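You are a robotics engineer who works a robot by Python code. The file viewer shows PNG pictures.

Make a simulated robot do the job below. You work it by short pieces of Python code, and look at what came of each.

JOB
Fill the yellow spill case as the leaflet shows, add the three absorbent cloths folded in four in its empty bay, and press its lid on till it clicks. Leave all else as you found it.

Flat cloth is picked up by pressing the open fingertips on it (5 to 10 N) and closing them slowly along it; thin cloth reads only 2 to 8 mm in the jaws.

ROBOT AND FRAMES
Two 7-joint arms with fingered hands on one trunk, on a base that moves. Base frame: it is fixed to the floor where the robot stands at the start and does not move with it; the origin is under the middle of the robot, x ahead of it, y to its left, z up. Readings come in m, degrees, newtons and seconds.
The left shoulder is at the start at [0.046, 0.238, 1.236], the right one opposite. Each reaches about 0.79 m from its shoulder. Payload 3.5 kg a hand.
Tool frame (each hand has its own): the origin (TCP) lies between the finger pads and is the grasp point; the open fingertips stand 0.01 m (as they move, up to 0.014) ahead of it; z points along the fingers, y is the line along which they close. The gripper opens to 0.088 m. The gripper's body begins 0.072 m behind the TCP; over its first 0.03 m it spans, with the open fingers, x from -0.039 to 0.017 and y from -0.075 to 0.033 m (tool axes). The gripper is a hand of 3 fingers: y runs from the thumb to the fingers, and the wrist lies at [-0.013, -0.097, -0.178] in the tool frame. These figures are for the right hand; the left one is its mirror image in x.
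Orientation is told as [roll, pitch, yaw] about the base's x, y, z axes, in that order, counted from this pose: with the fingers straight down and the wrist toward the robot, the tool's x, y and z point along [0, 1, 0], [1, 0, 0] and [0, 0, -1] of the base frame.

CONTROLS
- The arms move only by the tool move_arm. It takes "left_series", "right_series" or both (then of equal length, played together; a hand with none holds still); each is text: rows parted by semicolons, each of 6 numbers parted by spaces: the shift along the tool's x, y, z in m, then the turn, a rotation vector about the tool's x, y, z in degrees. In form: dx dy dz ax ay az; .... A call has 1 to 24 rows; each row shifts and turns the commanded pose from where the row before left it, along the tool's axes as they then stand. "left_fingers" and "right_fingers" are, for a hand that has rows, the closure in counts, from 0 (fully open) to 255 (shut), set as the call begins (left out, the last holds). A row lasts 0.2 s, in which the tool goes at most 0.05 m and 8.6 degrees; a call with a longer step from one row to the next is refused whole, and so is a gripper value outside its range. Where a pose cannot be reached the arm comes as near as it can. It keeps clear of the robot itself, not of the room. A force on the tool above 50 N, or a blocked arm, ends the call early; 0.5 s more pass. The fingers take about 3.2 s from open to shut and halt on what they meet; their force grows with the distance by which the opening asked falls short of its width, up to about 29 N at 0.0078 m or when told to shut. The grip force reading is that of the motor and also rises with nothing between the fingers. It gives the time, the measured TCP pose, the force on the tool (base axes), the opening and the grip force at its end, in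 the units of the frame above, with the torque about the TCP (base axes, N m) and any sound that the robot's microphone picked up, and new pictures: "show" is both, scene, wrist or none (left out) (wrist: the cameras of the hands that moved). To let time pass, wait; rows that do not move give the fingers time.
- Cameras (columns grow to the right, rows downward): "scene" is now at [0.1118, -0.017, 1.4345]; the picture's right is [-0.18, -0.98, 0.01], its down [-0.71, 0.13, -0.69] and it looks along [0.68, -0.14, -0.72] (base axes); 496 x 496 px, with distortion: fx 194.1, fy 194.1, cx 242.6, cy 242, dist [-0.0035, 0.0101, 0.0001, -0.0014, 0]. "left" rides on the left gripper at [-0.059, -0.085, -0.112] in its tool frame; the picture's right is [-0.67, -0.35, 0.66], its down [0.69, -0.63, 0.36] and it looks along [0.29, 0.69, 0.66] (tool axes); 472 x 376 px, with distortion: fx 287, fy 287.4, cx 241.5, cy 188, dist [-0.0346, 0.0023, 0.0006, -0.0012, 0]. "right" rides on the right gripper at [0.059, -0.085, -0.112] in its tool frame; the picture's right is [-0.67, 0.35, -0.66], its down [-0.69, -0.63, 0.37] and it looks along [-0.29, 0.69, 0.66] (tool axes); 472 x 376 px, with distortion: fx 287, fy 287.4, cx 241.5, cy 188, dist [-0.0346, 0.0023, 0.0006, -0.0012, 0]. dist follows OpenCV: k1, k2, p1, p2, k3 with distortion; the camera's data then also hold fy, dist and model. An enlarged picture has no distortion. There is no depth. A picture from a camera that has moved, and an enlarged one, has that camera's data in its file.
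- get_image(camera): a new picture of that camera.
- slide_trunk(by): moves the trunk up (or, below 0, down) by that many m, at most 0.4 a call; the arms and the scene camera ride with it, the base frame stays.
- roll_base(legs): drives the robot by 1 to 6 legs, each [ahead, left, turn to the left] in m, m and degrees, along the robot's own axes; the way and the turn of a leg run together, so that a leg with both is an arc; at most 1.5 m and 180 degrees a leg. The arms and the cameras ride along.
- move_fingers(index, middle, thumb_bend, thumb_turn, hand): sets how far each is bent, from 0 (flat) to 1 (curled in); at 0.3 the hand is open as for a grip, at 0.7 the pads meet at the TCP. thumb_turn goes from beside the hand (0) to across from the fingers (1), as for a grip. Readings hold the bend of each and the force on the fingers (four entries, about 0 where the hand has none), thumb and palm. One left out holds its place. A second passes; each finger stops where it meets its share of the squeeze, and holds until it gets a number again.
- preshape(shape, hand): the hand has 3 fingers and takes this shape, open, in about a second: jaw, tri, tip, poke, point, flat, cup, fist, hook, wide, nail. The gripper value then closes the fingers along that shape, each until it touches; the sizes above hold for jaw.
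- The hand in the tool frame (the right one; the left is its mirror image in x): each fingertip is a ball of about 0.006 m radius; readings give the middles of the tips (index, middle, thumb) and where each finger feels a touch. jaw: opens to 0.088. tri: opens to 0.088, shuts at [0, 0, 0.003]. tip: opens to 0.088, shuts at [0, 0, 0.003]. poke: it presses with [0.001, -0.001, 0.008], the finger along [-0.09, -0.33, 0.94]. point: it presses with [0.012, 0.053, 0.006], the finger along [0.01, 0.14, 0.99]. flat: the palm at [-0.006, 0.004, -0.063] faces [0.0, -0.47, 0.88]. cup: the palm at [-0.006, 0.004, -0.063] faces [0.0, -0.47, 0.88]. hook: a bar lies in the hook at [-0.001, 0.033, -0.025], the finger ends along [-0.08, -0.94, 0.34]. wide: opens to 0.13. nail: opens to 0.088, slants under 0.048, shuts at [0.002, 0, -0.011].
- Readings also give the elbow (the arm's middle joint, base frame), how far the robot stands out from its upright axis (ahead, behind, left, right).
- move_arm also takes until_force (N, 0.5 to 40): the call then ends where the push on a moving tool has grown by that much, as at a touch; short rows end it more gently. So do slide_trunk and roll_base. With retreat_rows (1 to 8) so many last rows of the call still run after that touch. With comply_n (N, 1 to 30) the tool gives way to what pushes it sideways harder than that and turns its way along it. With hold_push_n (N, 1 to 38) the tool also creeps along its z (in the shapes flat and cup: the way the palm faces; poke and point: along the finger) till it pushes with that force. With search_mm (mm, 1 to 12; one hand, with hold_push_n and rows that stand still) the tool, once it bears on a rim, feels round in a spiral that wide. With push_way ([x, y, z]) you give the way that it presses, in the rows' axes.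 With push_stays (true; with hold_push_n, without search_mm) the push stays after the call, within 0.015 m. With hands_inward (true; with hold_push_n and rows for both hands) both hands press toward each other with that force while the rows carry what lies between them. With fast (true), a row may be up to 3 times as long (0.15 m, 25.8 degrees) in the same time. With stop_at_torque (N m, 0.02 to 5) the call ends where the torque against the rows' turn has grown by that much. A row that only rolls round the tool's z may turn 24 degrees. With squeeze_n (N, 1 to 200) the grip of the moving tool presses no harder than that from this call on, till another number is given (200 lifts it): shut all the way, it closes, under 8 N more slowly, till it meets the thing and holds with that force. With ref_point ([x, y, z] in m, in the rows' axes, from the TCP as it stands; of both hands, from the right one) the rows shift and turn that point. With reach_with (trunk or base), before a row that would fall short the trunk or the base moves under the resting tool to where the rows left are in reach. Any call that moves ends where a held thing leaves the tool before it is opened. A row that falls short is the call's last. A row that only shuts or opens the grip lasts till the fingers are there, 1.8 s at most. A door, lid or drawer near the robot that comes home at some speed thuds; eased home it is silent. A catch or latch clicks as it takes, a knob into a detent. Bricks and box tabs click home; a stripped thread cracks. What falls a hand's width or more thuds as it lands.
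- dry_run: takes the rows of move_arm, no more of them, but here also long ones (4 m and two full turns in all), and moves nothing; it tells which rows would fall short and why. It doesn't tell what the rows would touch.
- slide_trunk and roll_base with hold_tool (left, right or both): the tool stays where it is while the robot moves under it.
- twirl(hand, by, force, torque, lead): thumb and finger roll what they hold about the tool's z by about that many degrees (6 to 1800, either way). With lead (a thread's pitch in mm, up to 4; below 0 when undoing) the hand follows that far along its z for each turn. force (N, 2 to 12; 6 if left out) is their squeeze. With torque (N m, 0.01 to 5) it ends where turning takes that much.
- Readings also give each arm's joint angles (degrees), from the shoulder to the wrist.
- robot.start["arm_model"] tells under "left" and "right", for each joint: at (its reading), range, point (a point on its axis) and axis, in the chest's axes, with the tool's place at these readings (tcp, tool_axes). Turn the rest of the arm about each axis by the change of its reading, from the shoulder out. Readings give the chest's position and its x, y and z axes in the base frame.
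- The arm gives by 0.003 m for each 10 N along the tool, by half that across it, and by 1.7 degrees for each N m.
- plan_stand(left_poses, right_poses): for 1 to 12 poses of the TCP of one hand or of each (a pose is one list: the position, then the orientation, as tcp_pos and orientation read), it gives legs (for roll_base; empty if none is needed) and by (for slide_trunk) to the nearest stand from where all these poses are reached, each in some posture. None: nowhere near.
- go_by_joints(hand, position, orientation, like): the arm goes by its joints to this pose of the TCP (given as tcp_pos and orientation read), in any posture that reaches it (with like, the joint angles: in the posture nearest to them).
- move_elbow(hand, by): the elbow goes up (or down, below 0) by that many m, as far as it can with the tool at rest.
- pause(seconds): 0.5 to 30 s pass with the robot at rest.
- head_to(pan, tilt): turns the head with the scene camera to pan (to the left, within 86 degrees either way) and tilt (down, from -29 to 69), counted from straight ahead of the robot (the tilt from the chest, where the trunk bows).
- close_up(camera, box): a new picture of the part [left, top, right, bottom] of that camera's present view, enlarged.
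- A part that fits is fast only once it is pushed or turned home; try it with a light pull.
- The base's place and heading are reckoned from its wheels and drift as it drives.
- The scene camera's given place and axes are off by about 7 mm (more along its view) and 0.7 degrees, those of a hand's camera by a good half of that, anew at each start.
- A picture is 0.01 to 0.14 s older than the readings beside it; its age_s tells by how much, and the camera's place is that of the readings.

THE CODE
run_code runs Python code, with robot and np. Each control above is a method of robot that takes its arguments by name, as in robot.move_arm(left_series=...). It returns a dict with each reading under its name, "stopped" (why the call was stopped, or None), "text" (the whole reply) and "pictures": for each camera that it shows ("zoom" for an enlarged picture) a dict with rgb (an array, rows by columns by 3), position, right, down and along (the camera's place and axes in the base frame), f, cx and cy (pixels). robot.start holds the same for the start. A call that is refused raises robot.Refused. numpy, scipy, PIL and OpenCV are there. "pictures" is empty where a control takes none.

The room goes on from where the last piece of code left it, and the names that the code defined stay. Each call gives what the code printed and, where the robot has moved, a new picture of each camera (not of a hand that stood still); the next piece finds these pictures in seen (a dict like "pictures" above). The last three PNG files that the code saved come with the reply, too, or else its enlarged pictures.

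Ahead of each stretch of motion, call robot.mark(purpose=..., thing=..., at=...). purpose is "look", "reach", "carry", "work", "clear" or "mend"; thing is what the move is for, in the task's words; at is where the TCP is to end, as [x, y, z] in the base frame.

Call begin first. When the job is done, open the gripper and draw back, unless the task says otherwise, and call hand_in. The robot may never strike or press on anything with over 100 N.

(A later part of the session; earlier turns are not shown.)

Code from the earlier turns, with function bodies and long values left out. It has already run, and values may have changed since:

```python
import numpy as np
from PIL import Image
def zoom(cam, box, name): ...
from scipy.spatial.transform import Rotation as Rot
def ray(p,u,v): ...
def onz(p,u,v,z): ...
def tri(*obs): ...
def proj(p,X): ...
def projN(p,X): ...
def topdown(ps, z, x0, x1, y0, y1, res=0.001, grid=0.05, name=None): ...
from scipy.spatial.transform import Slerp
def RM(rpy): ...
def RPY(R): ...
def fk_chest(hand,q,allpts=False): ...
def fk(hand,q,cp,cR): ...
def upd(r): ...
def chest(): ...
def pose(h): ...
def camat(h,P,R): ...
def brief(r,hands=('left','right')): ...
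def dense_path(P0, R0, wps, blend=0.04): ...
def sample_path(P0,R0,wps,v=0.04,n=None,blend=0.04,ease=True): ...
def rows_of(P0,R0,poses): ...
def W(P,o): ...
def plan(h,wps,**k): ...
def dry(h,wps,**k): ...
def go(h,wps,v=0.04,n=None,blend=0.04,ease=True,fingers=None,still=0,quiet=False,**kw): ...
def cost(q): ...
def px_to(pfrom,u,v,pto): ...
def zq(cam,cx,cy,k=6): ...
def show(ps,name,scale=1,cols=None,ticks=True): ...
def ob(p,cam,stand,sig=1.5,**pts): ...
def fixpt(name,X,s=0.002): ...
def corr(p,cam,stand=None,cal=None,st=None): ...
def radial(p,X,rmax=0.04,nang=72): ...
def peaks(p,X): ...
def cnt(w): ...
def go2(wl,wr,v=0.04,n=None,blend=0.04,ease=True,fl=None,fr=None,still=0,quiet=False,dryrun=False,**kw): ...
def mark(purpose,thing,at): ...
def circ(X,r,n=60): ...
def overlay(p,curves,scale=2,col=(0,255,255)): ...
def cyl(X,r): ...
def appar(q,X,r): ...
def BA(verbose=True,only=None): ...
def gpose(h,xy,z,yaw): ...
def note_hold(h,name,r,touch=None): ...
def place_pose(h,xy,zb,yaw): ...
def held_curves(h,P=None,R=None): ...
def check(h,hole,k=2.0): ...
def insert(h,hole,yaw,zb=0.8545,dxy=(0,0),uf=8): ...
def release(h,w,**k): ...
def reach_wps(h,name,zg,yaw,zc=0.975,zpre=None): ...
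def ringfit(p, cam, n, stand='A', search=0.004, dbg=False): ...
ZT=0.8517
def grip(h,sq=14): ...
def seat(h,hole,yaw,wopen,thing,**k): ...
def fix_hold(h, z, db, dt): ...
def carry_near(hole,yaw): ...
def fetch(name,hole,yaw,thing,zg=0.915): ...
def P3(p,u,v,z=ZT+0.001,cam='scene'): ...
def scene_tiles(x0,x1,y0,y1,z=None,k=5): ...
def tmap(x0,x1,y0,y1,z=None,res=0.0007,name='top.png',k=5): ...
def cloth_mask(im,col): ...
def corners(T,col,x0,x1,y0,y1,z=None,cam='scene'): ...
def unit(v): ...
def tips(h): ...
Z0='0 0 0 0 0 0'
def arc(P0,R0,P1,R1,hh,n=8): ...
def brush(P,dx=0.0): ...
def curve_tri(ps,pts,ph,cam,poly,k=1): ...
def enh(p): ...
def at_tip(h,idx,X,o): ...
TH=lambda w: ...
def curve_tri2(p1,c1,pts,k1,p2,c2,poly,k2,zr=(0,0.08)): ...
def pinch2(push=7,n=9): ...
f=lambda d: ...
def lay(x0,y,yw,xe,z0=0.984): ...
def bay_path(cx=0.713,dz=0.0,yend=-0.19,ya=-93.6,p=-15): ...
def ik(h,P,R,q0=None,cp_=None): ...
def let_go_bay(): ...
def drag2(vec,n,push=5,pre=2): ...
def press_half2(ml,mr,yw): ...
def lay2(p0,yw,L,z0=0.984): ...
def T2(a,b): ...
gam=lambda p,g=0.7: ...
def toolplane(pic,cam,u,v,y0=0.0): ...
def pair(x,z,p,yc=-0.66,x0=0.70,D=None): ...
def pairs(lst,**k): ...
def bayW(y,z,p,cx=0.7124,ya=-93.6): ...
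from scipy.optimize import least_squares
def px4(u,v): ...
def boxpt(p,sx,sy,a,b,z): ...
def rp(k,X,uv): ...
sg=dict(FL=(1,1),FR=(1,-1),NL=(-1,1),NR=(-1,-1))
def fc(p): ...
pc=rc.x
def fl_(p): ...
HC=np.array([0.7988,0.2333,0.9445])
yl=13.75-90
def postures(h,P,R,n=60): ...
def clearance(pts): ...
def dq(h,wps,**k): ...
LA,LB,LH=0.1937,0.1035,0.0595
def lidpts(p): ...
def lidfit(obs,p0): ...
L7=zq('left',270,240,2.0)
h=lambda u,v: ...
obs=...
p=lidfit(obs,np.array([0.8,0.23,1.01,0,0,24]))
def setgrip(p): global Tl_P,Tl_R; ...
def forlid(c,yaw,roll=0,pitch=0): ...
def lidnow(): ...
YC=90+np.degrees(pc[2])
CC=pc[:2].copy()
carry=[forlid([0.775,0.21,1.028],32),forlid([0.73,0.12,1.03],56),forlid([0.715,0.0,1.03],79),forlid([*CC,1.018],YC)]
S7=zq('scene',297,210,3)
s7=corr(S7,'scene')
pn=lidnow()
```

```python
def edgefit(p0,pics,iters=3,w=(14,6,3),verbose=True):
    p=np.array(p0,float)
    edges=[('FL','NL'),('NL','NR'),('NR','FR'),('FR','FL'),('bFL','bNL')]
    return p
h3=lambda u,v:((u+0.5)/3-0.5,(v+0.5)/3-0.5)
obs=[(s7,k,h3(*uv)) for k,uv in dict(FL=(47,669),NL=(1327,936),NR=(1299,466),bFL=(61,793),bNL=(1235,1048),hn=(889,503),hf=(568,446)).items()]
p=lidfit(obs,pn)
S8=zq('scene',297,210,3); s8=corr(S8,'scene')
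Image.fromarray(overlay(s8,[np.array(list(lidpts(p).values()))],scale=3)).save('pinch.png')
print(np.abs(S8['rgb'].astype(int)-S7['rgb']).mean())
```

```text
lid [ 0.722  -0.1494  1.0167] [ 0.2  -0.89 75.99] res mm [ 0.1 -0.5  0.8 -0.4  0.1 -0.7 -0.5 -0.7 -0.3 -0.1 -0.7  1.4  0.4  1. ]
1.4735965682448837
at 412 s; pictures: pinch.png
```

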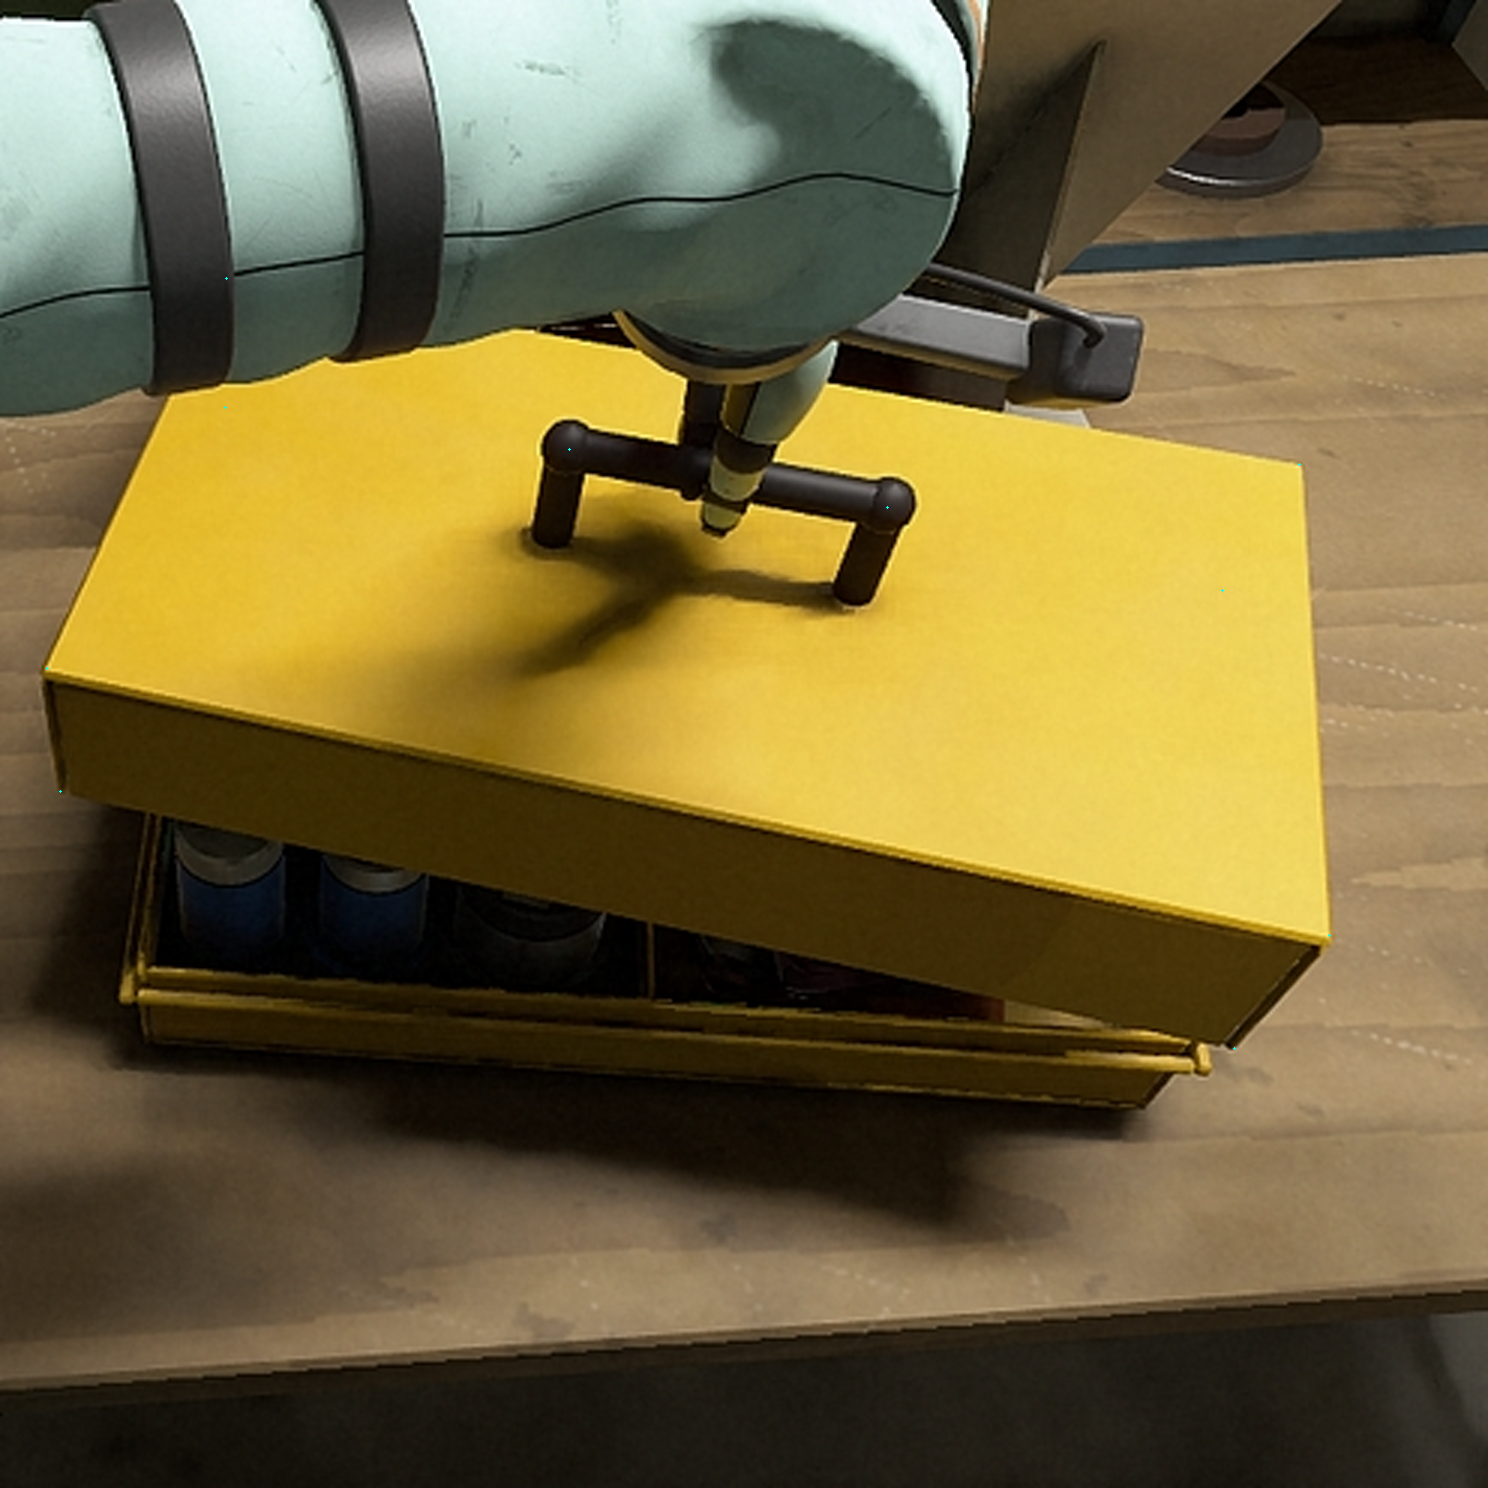

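```python
def lidpts(p):
    R=Rot.from_euler('xyz',p[3:6],degrees=True).as_matrix()
    loc={k:[sx*LA,sy*LB,0] for k,(sx,sy) in sg.items()}
    loc.update({'b'+k:[sx*(LA+0.0012),sy*(LB+0.0012),-LH] for k,(sx,sy) in sg.items()}); loc['hn']=[-0.05,0,0.036]; loc['hf']=[0.05,0,0.036]
    return {k:p[:3]+R@np.array(v) for k,v in loc.items()}
p=lidfit(obs,pn); setgrip(p)
tgt=forlid([*CC,1.008],YC)
P0,R0=pose('left'); sl=Slerp([0,1],Rot.from_matrix([R0,tgt[1]]))
def smooth_rows(h,tgt,n):
    P0,R0=pose(h); sl=Slerp([0,1],Rot.from_matrix([R0,tgt[1]])); ts=np.linspace(0,1,n+1)[1:]; ss=ts**3*(10-15*ts+6*ts*ts)
    rows=[];Pa,Ra=P0,R0
    for s in np.clip(ss,0,1):
        Pb=P0+(tgt[0]-P0)*s; Rb=sl([s]).as_matrix()[0]
        rows.append('%.5f %.5f %.5f %.4f %.4f %.4f'%(*(Ra.T@(Pb-Pa)),*np.degrees(Rot.from_matrix(Ra.T@Rb).as_rotvec()))); Pa,Ra=Pb,Rb
    return rows
r=upd(robot.move_arm(left_series=';'.join(smooth_rows('left',tgt,10)+[Z0]*2))); brief(r,('left',))
S7=zq('scene',297,210,3); s7=corr(S7,'scene'); pn=lidnow(); print(pn)
Image.fromarray(overlay(s7,[np.array(list(lidpts(pn).values()))],scale=3)).save('pinch.png')
```

```text
lid [ 0.7222 -0.1493  1.0161] [ 0.26 -0.74 75.9 ] res mm [ 0.1 -0.1  0.6 -0.3  0.1 -0.3 -0.3 -0.3 -0.4  0.1 -0.6  0.6  0.4  0.4]
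t=415.0 stop=None
 left P=[0.7183, -0.1547, 1.0384] O=[-3.2, -0.3, -1.5] F=[-0.5, 0.6, -3.1] T=[-0.1, 0.02, 0.0] open=0.0059 grip=28.8 ff=[15.7, 7.7, 0.0, 0.1, 21.9, 0.0] q=[92.3, 8.0, -73.4, 66.5, 77.4, -90.9, 106.9]
 base=[0.1809, -0.0164, 0.5] chest=[0.1702, -0.0209, 1.2313]
 extra={'left_mean force': [-0.58, 0.74, -3.29], 'left_touch': [[-0.0054, 0.0062, -0.0006], [0.0119, 0.0042, -0.0008], [0.0015, -0.0053, -0.0027]], 'right_mean force': [-2.22, -0.79, -0.45], "left joints allow a turn about the tool's z of": [100.0, -30.0]}
[ 0.7202 -0.1532  1.0079 -0.0664 -0.055  86.3032]
at 415 s; pictures: scene, left, pinch.png
```

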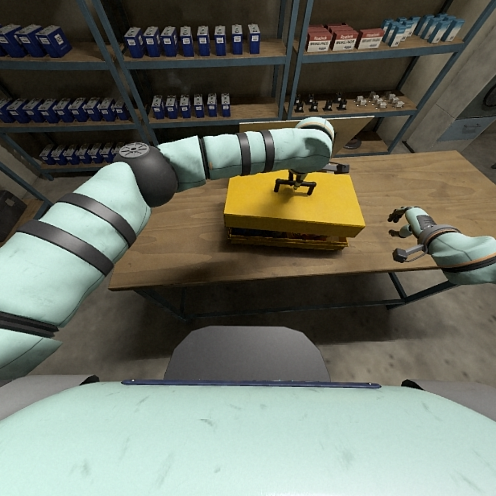

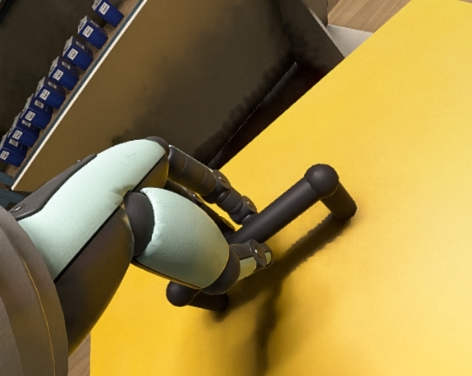

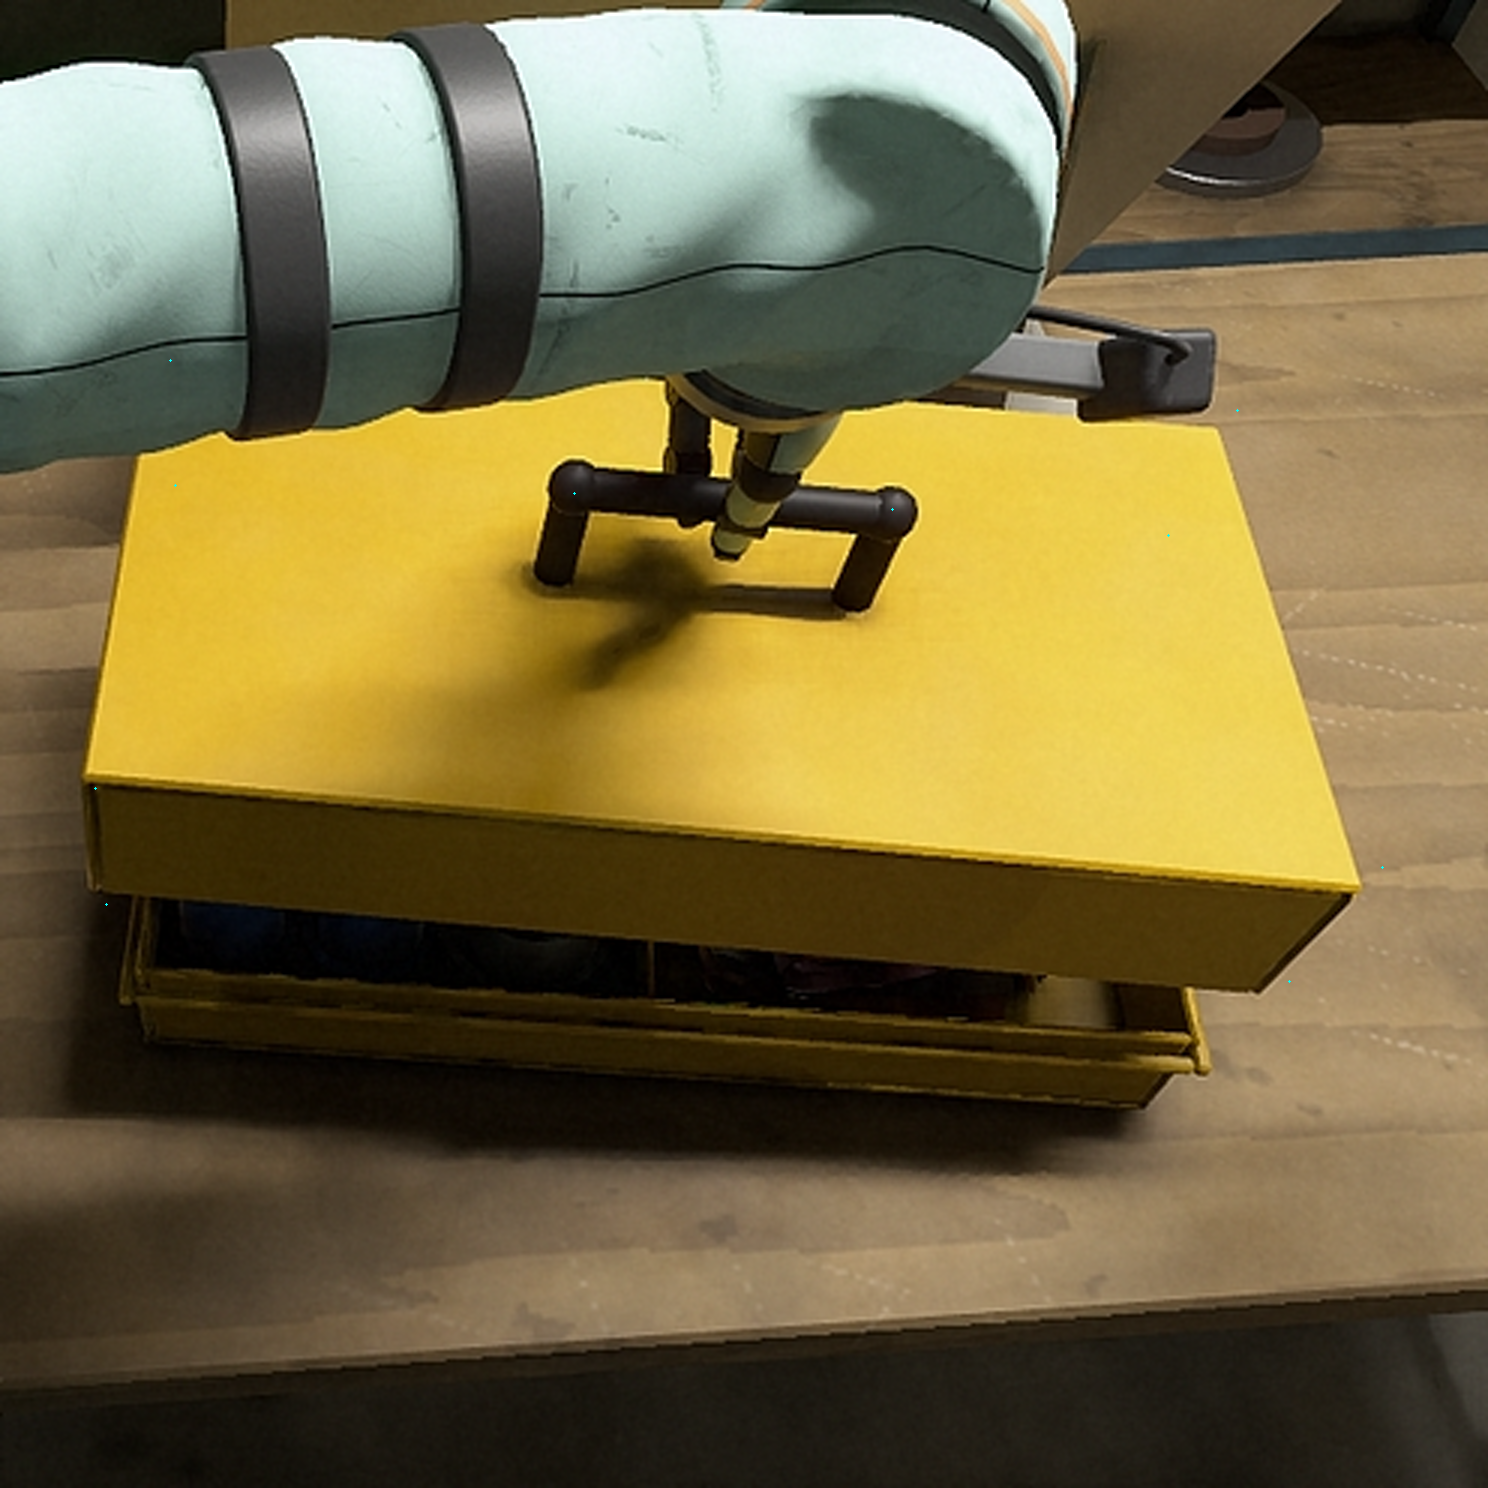

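```python
obs=[(s7,k,h3(*uv)) for k,uv in dict(FL=(86,772),NL=(1357,881),NR=(1216,428),bFL=(93,890),bNL=(1263,992),hn=(892,513),hf=(575,486)).items()]
p=lidfit(obs,pn)
R8=zq('right',110,110,2.2); r8=corr(R8,'right')
case={k:boxpt(pc,*sg[k],pc[3],pc[4],pc[5]) for k in sg}
im=overlay(r8,[np.array(list(lidpts(p).values())),np.array(list(case.values()))],scale=3)
Image.fromarray((255*(im/255.)**0.7).astype(np.uint8)).save('pinch.png')
L8=zq('left',236,188,1); l8=corr(L8,'left')
Image.fromarray(overlay(l8,[np.array(list(lidpts(p).values()))],scale=3,col=(255,0,0))).save('pink1.png')
```

```text
lid [ 0.7201 -0.1513  1.0085] [-0.13 -2.92 86.79] res mm [ 0.7 -0.2  1.1  0.2  0.1 -0.1 -0.4 -0.  -0.7 -0.  -0.9  0.1  0.1  0.2]
at 415 s; pictures: pinch.png, pink1.png
```

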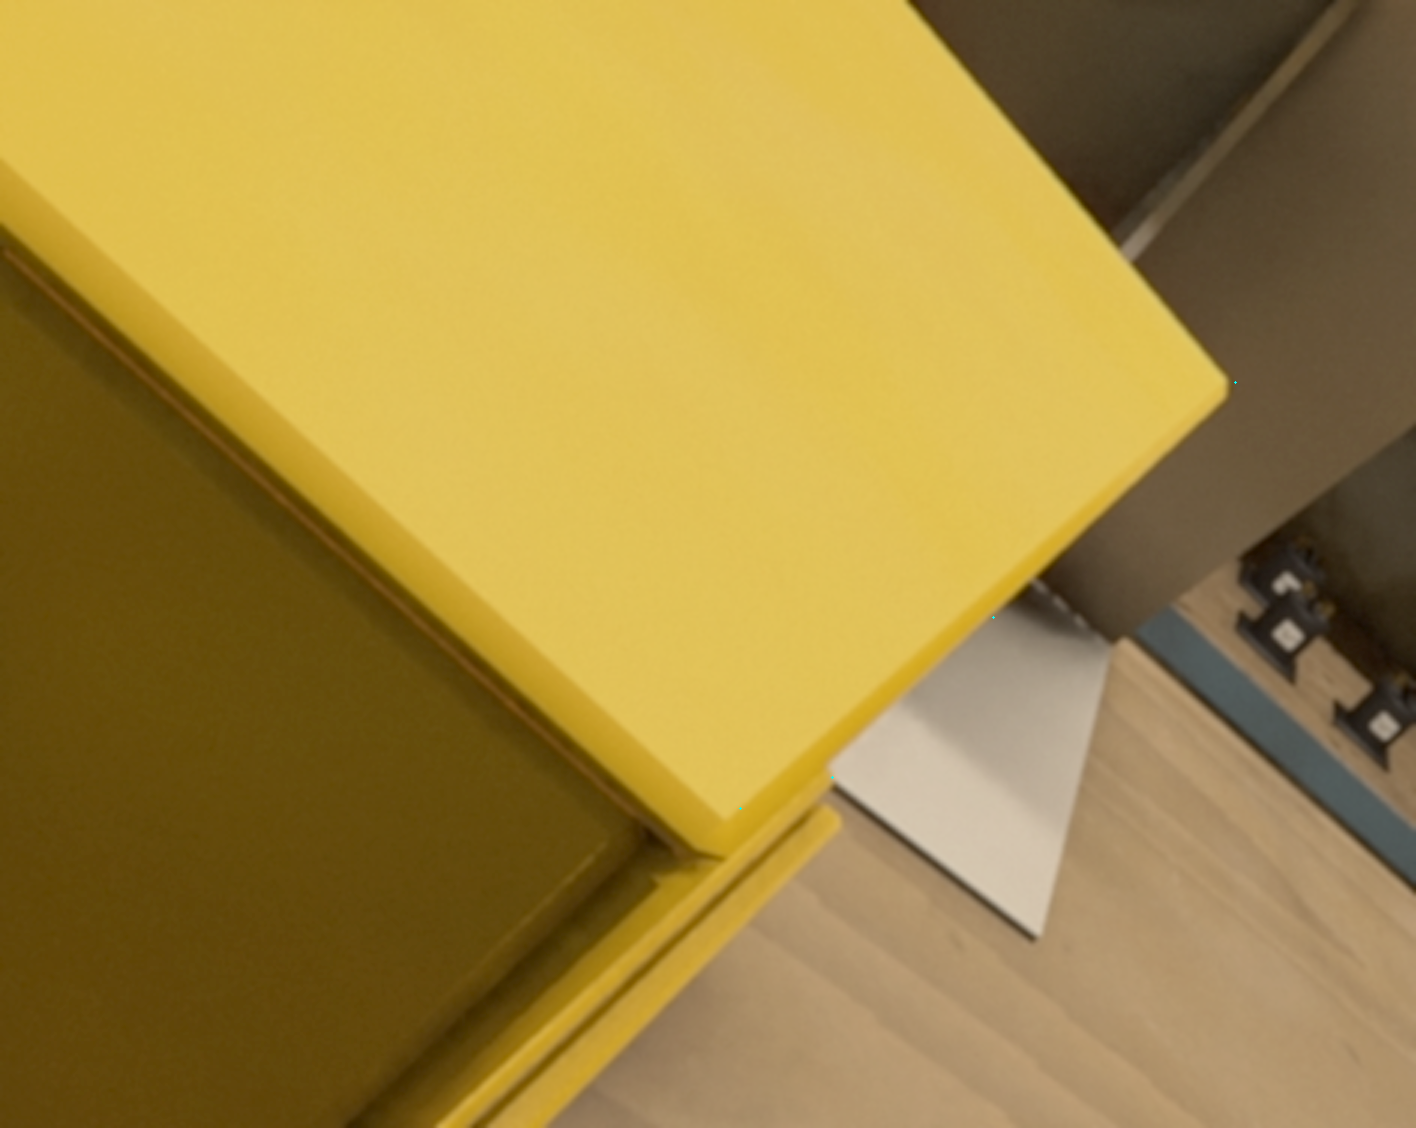

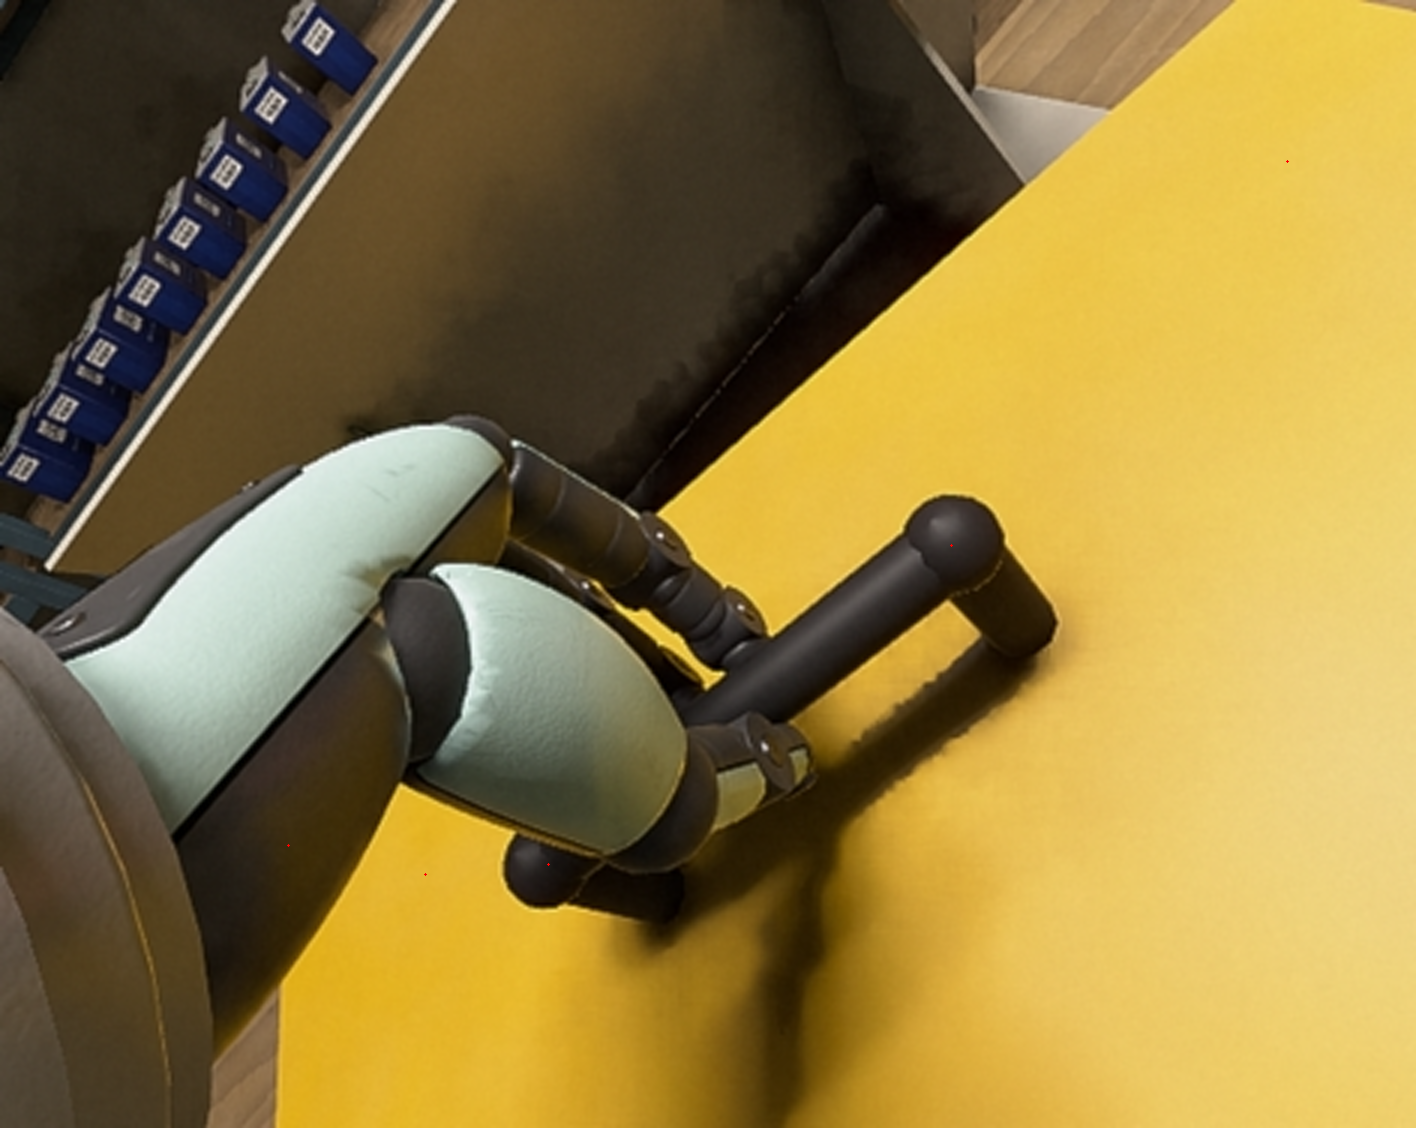

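```python
setgrip(p)
def forbot(b,yaw,roll=0,pitch=0):
    Rl_=Rot.from_euler('xyz',[roll,pitch,yaw],degrees=True).as_matrix(); return forlid(np.array(b)+Rl_@[0,0,LH],yaw,roll,pitch)
tgt=forbot([CC[0],CC[1]-0.001,0.914],YC,0,-0.5)
r=upd(robot.move_arm(left_series=';'.join(smooth_rows('left',tgt,8)+[Z0]*2))); brief(r,('left',))
S7=zq('scene',294,215,3.2); s7=corr(S7,'scene'); pn=lidnow(); print(pn)
Image.fromarray(overlay(s7,[np.array(list(lidpts(pn).values()))],scale=3)).save('pinch.png')
R8=zq('right',85,170,1.8); r8=corr(R8,'right')
im=overlay(r8,[np.array(list(lidpts(pn).values())),np.array(list(case.values()))],scale=3)
Image.fromarray((255*(im/255.)**0.7).astype(np.uint8)).save('pink1.png')
```

```text
t=417.2 stop=None
 left P=[0.7195, -0.1576, 1.0037] O=[-5.7, -0.1, -1.6] F=[-1.0, 0.7, -2.9] T=[-0.16, 0.09, 0.02] open=0.0057 grip=29.0 ff=[15.1, 7.7, 0.2, 0.0, 21.5, 0.0] q=[89.1, 7.5, -75.8, 65.8, 72.9, -84.7, 107.1]
 base=[0.1809, -0.0164, 0.5] chest=[0.1704, -0.0208, 1.2305]
 extra={'left_mean force': [-0.85, 0.49, -2.5], 'left_touch': [[-0.0062, 0.0055, -0.0007], [0.0122, 0.0058, -0.0024], [0.0001, -0.0058, -0.0034]], 'right_mean force': [-2.2, -0.8, -0.42], "left joints allow a turn about the tool's z of": [90.0, -30.0]}
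[ 0.7212 -0.1555  0.9737 -0.0086 -0.4119 86.6782]
at 417 s; pictures: scene, left, pinch.png, pink1.png
```

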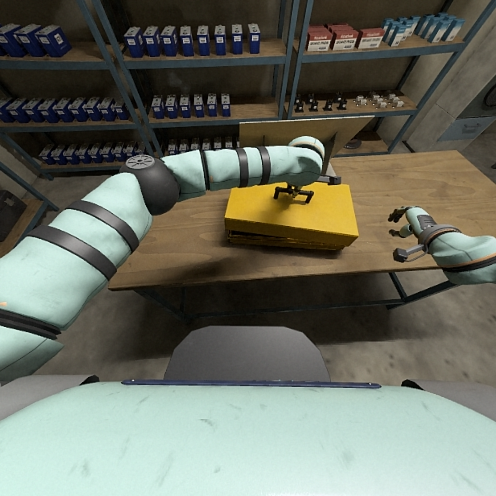

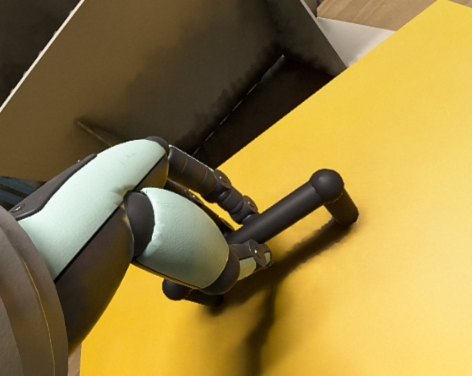

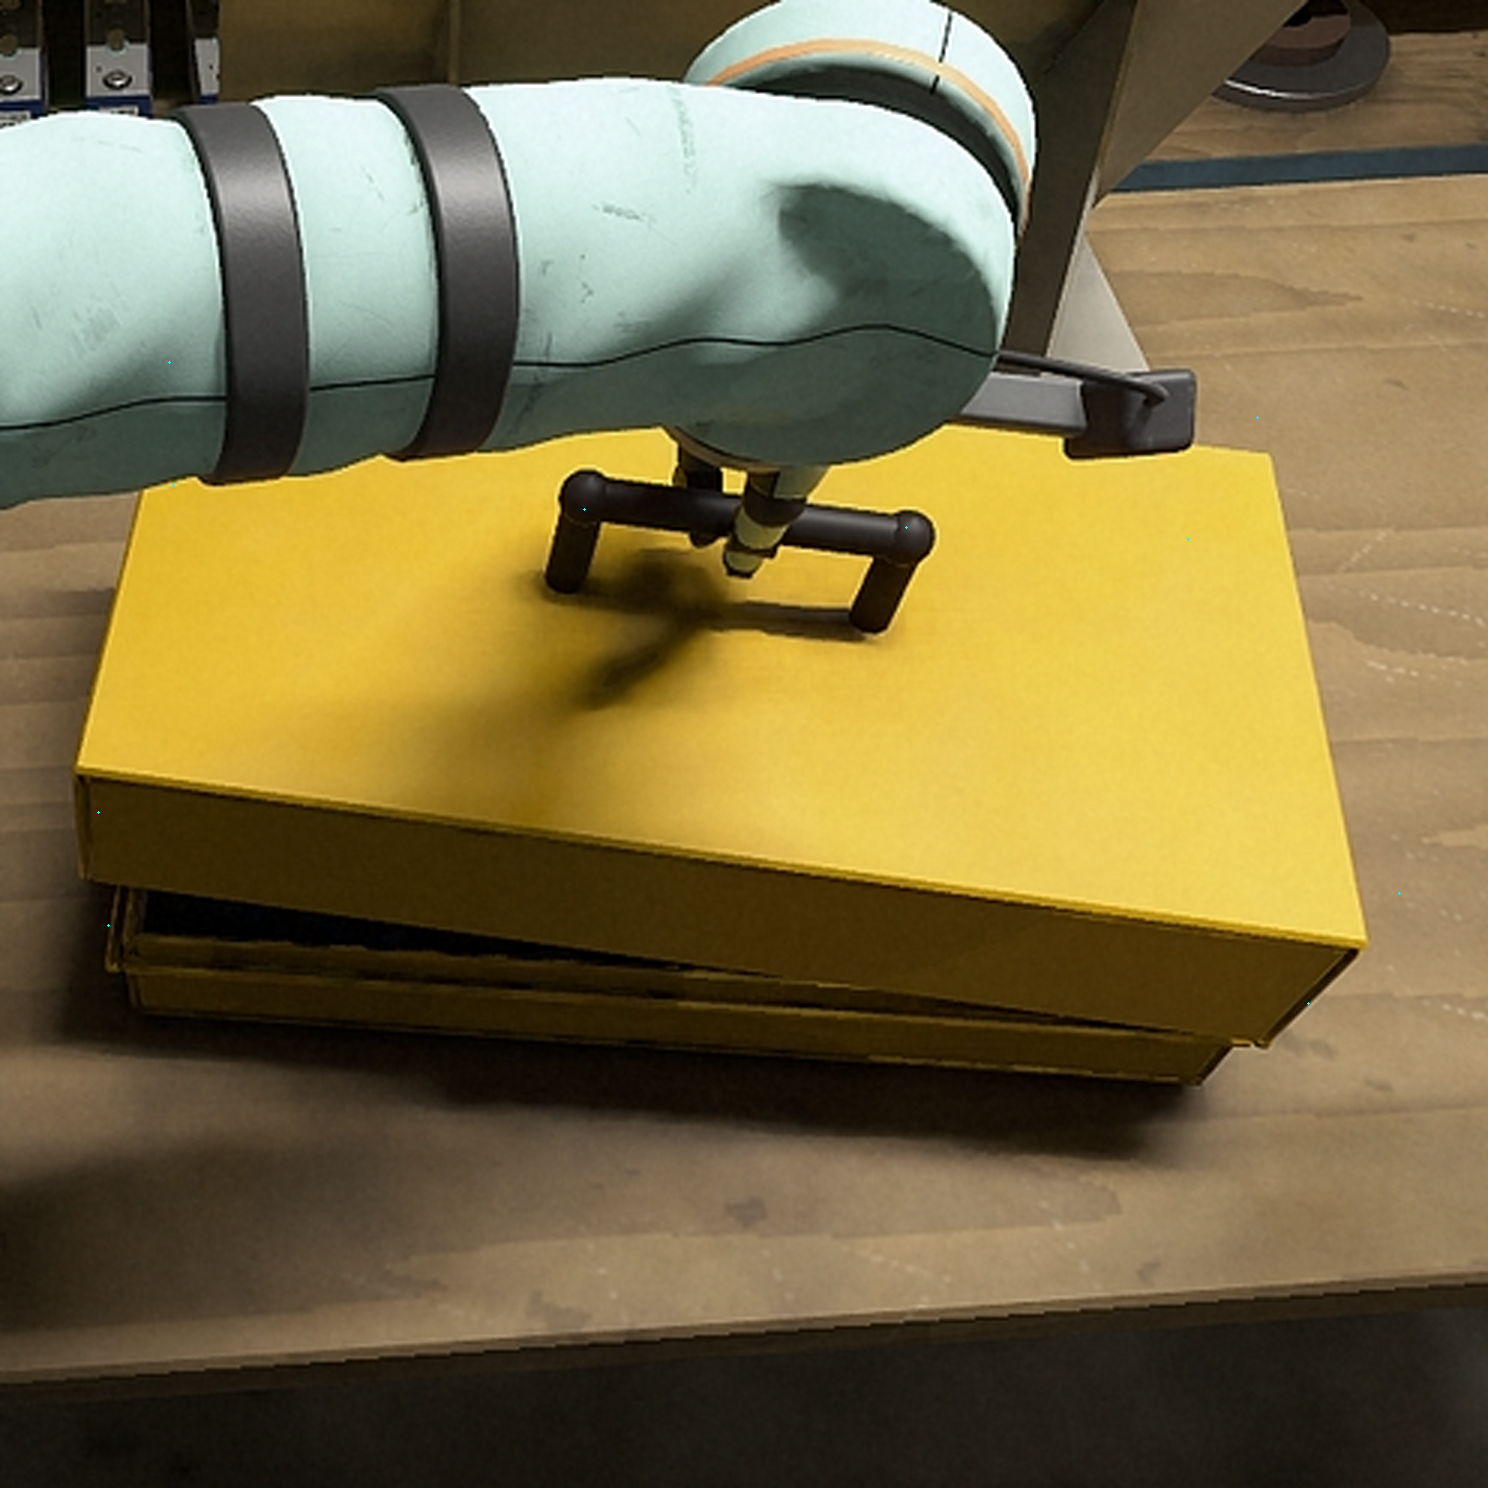

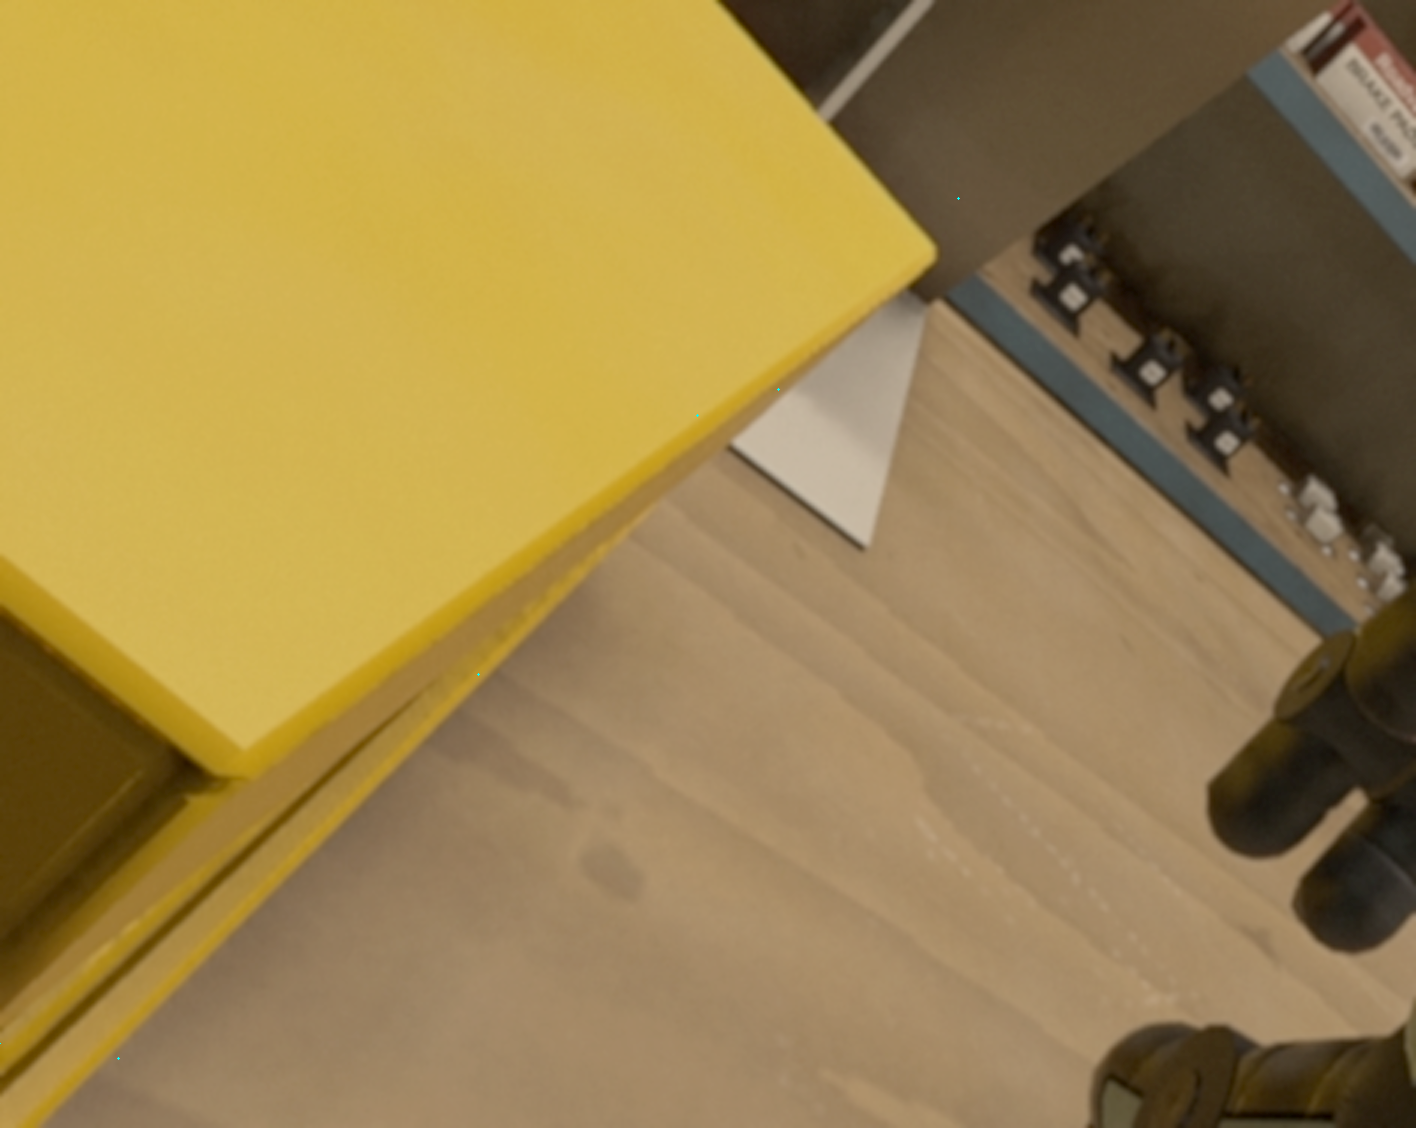

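```python
obs=[(s7,k,h3(*uv)) for k,uv in dict(FL=(78,765),NL=(1363,938),NR=(1268,455),bFL=(84,880),bNL=(1268,1047),hn=(908,537),hf=(584,496)).items()]
obs+=[(r8,'NL',h3(245,750)),(r8,'NR',h3(935,248))]
p=lidfit(obs,pn)
def report(p):
    X=lidpts(p); c,s=np.cos(pc[2]),np.sin(pc[2])
    for k,nm in (('bFL','near-left'),('bFR','far-left'),('bNL','near-right'),('bNR','far-right')):
        d=X[k][:2]-pc[:2]; x=c*d[0]+s*d[1]; y=-s*d[0]+c*d[1]
        print('  %-10s dx %.1f dy %.1f z %.4f'%(nm,(x-np.sign(x)*(LB+0.0012))*1000,(y-np.sign(y)*(LA+0.0012))*1000,X[k][2]))
report(p)
A1=zq('scene',232,236,14); A2=zq('scene',346,243,14)
cb=np.array([boxpt(pc,-1,sy,pc[3]+0.0013,pc[4]+0.0013,ZT) for sy in (1,-1)]+list(case.values())+list(lidpts(p).values()))
show([(255*(overlay(corr(a,'scene'),[cb],scale=2)/255.)**0.6).astype(np.uint8) for a in (A1,A2)],'pinch.png')
```

```text
lid [ 0.721  -0.1541  0.9744] [-0.65 -2.99 83.3 ] res mm [ 0.1 -0.   0.6  0.8 -0.5  0.2 -0.9 -0.4 -0.1 -1.2 -0.7  0.6  0.8  0.5  0.1 -0.4  0.8  0.3]
  near-left  dx 12.0 dy 7.8 z 0.9239
  far-left   dx 11.7 dy -3.8 z 0.9263
  near-right dx -9.2 dy 8.9 z 0.9036
  far-right  dx -9.5 dy -2.6 z 0.9060
at 417 s; pictures: pinch.png
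```

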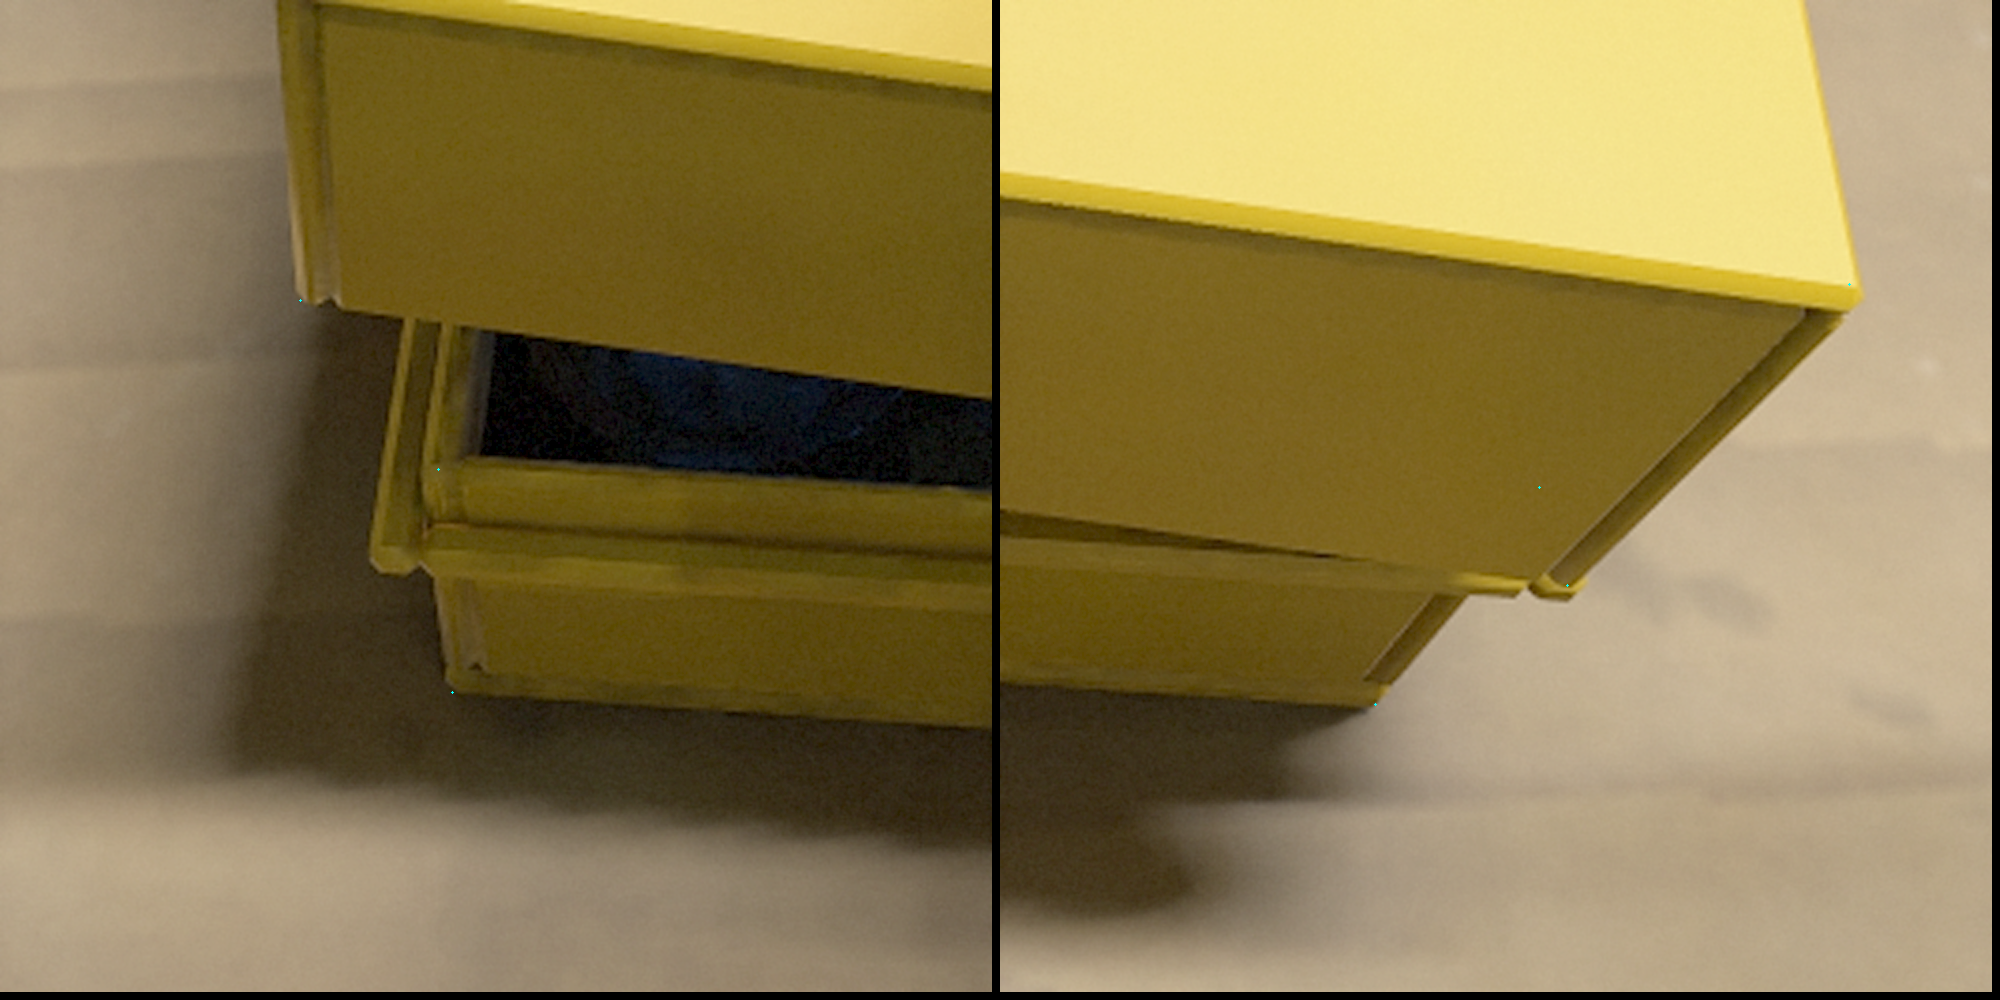

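```python
setgrip(p)
tgt=forbot([CC[0],CC[1],0.914],YC,0,p[4])
print(tgt[0]-pose('left')[0],RPY(tgt[1]))
r=upd(robot.move_arm(left_series=';'.join(smooth_rows('left',tgt,6)+[Z0]*2))); brief(r,('left',))
def snap(pn):
    global s7,r8
    S7=zq('scene',294,215,3.2); s7=corr(S7,'scene'); R8=zq('right',85,170,1.8); r8=corr(R8,'right')
    Image.fromarray(overlay(s7,[np.array(list(lidpts(pn).values()))],scale=3)).save('pinch.png')
    im=overlay(r8,[np.array(list(lidpts(pn).values()))],scale=3)
    Image.fromarray((255*(im/255.)**0.7).astype(np.uint8)).save('pink1.png')
pn=lidnow(); print(pn); snap(pn)
```

```text
[-0.     -0.0027 -0.0009] [-5.6417  0.5509  1.555 ]
t=419.2 stop=None
 left P=[0.7194, -0.1604, 1.0029] O=[-5.6, 0.3, 1.6] F=[-1.9, 1.5, -2.7] T=[-0.12, 0.03, -0.19] open=0.0067 grip=28.8 ff=[15.0, 0.1, 0.0, 0.1, 21.0, 0.0] q=[89.6, 5.8, -75.7, 63.6, 73.8, -86.9, 110.1]
 base=[0.1809, -0.0164, 0.5] chest=[0.1704, -0.0209, 1.2305]
 extra={'left_mean force': [-1.01, 1.42, -2.69], 'left_touch': [[-0.0048, 0.004, -0.0049], None, [0.0008, -0.0033, -0.0062]], 'right_mean force': [-2.24, -0.8, -0.43], "left joints allow a turn about the tool's z of": [100.0, -30.0]}
[ 0.7205 -0.1568  0.9736 -0.2465 -3.0489 86.4738]
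at 419 s; pictures: scene, left, pinch.png, pink1.png
```

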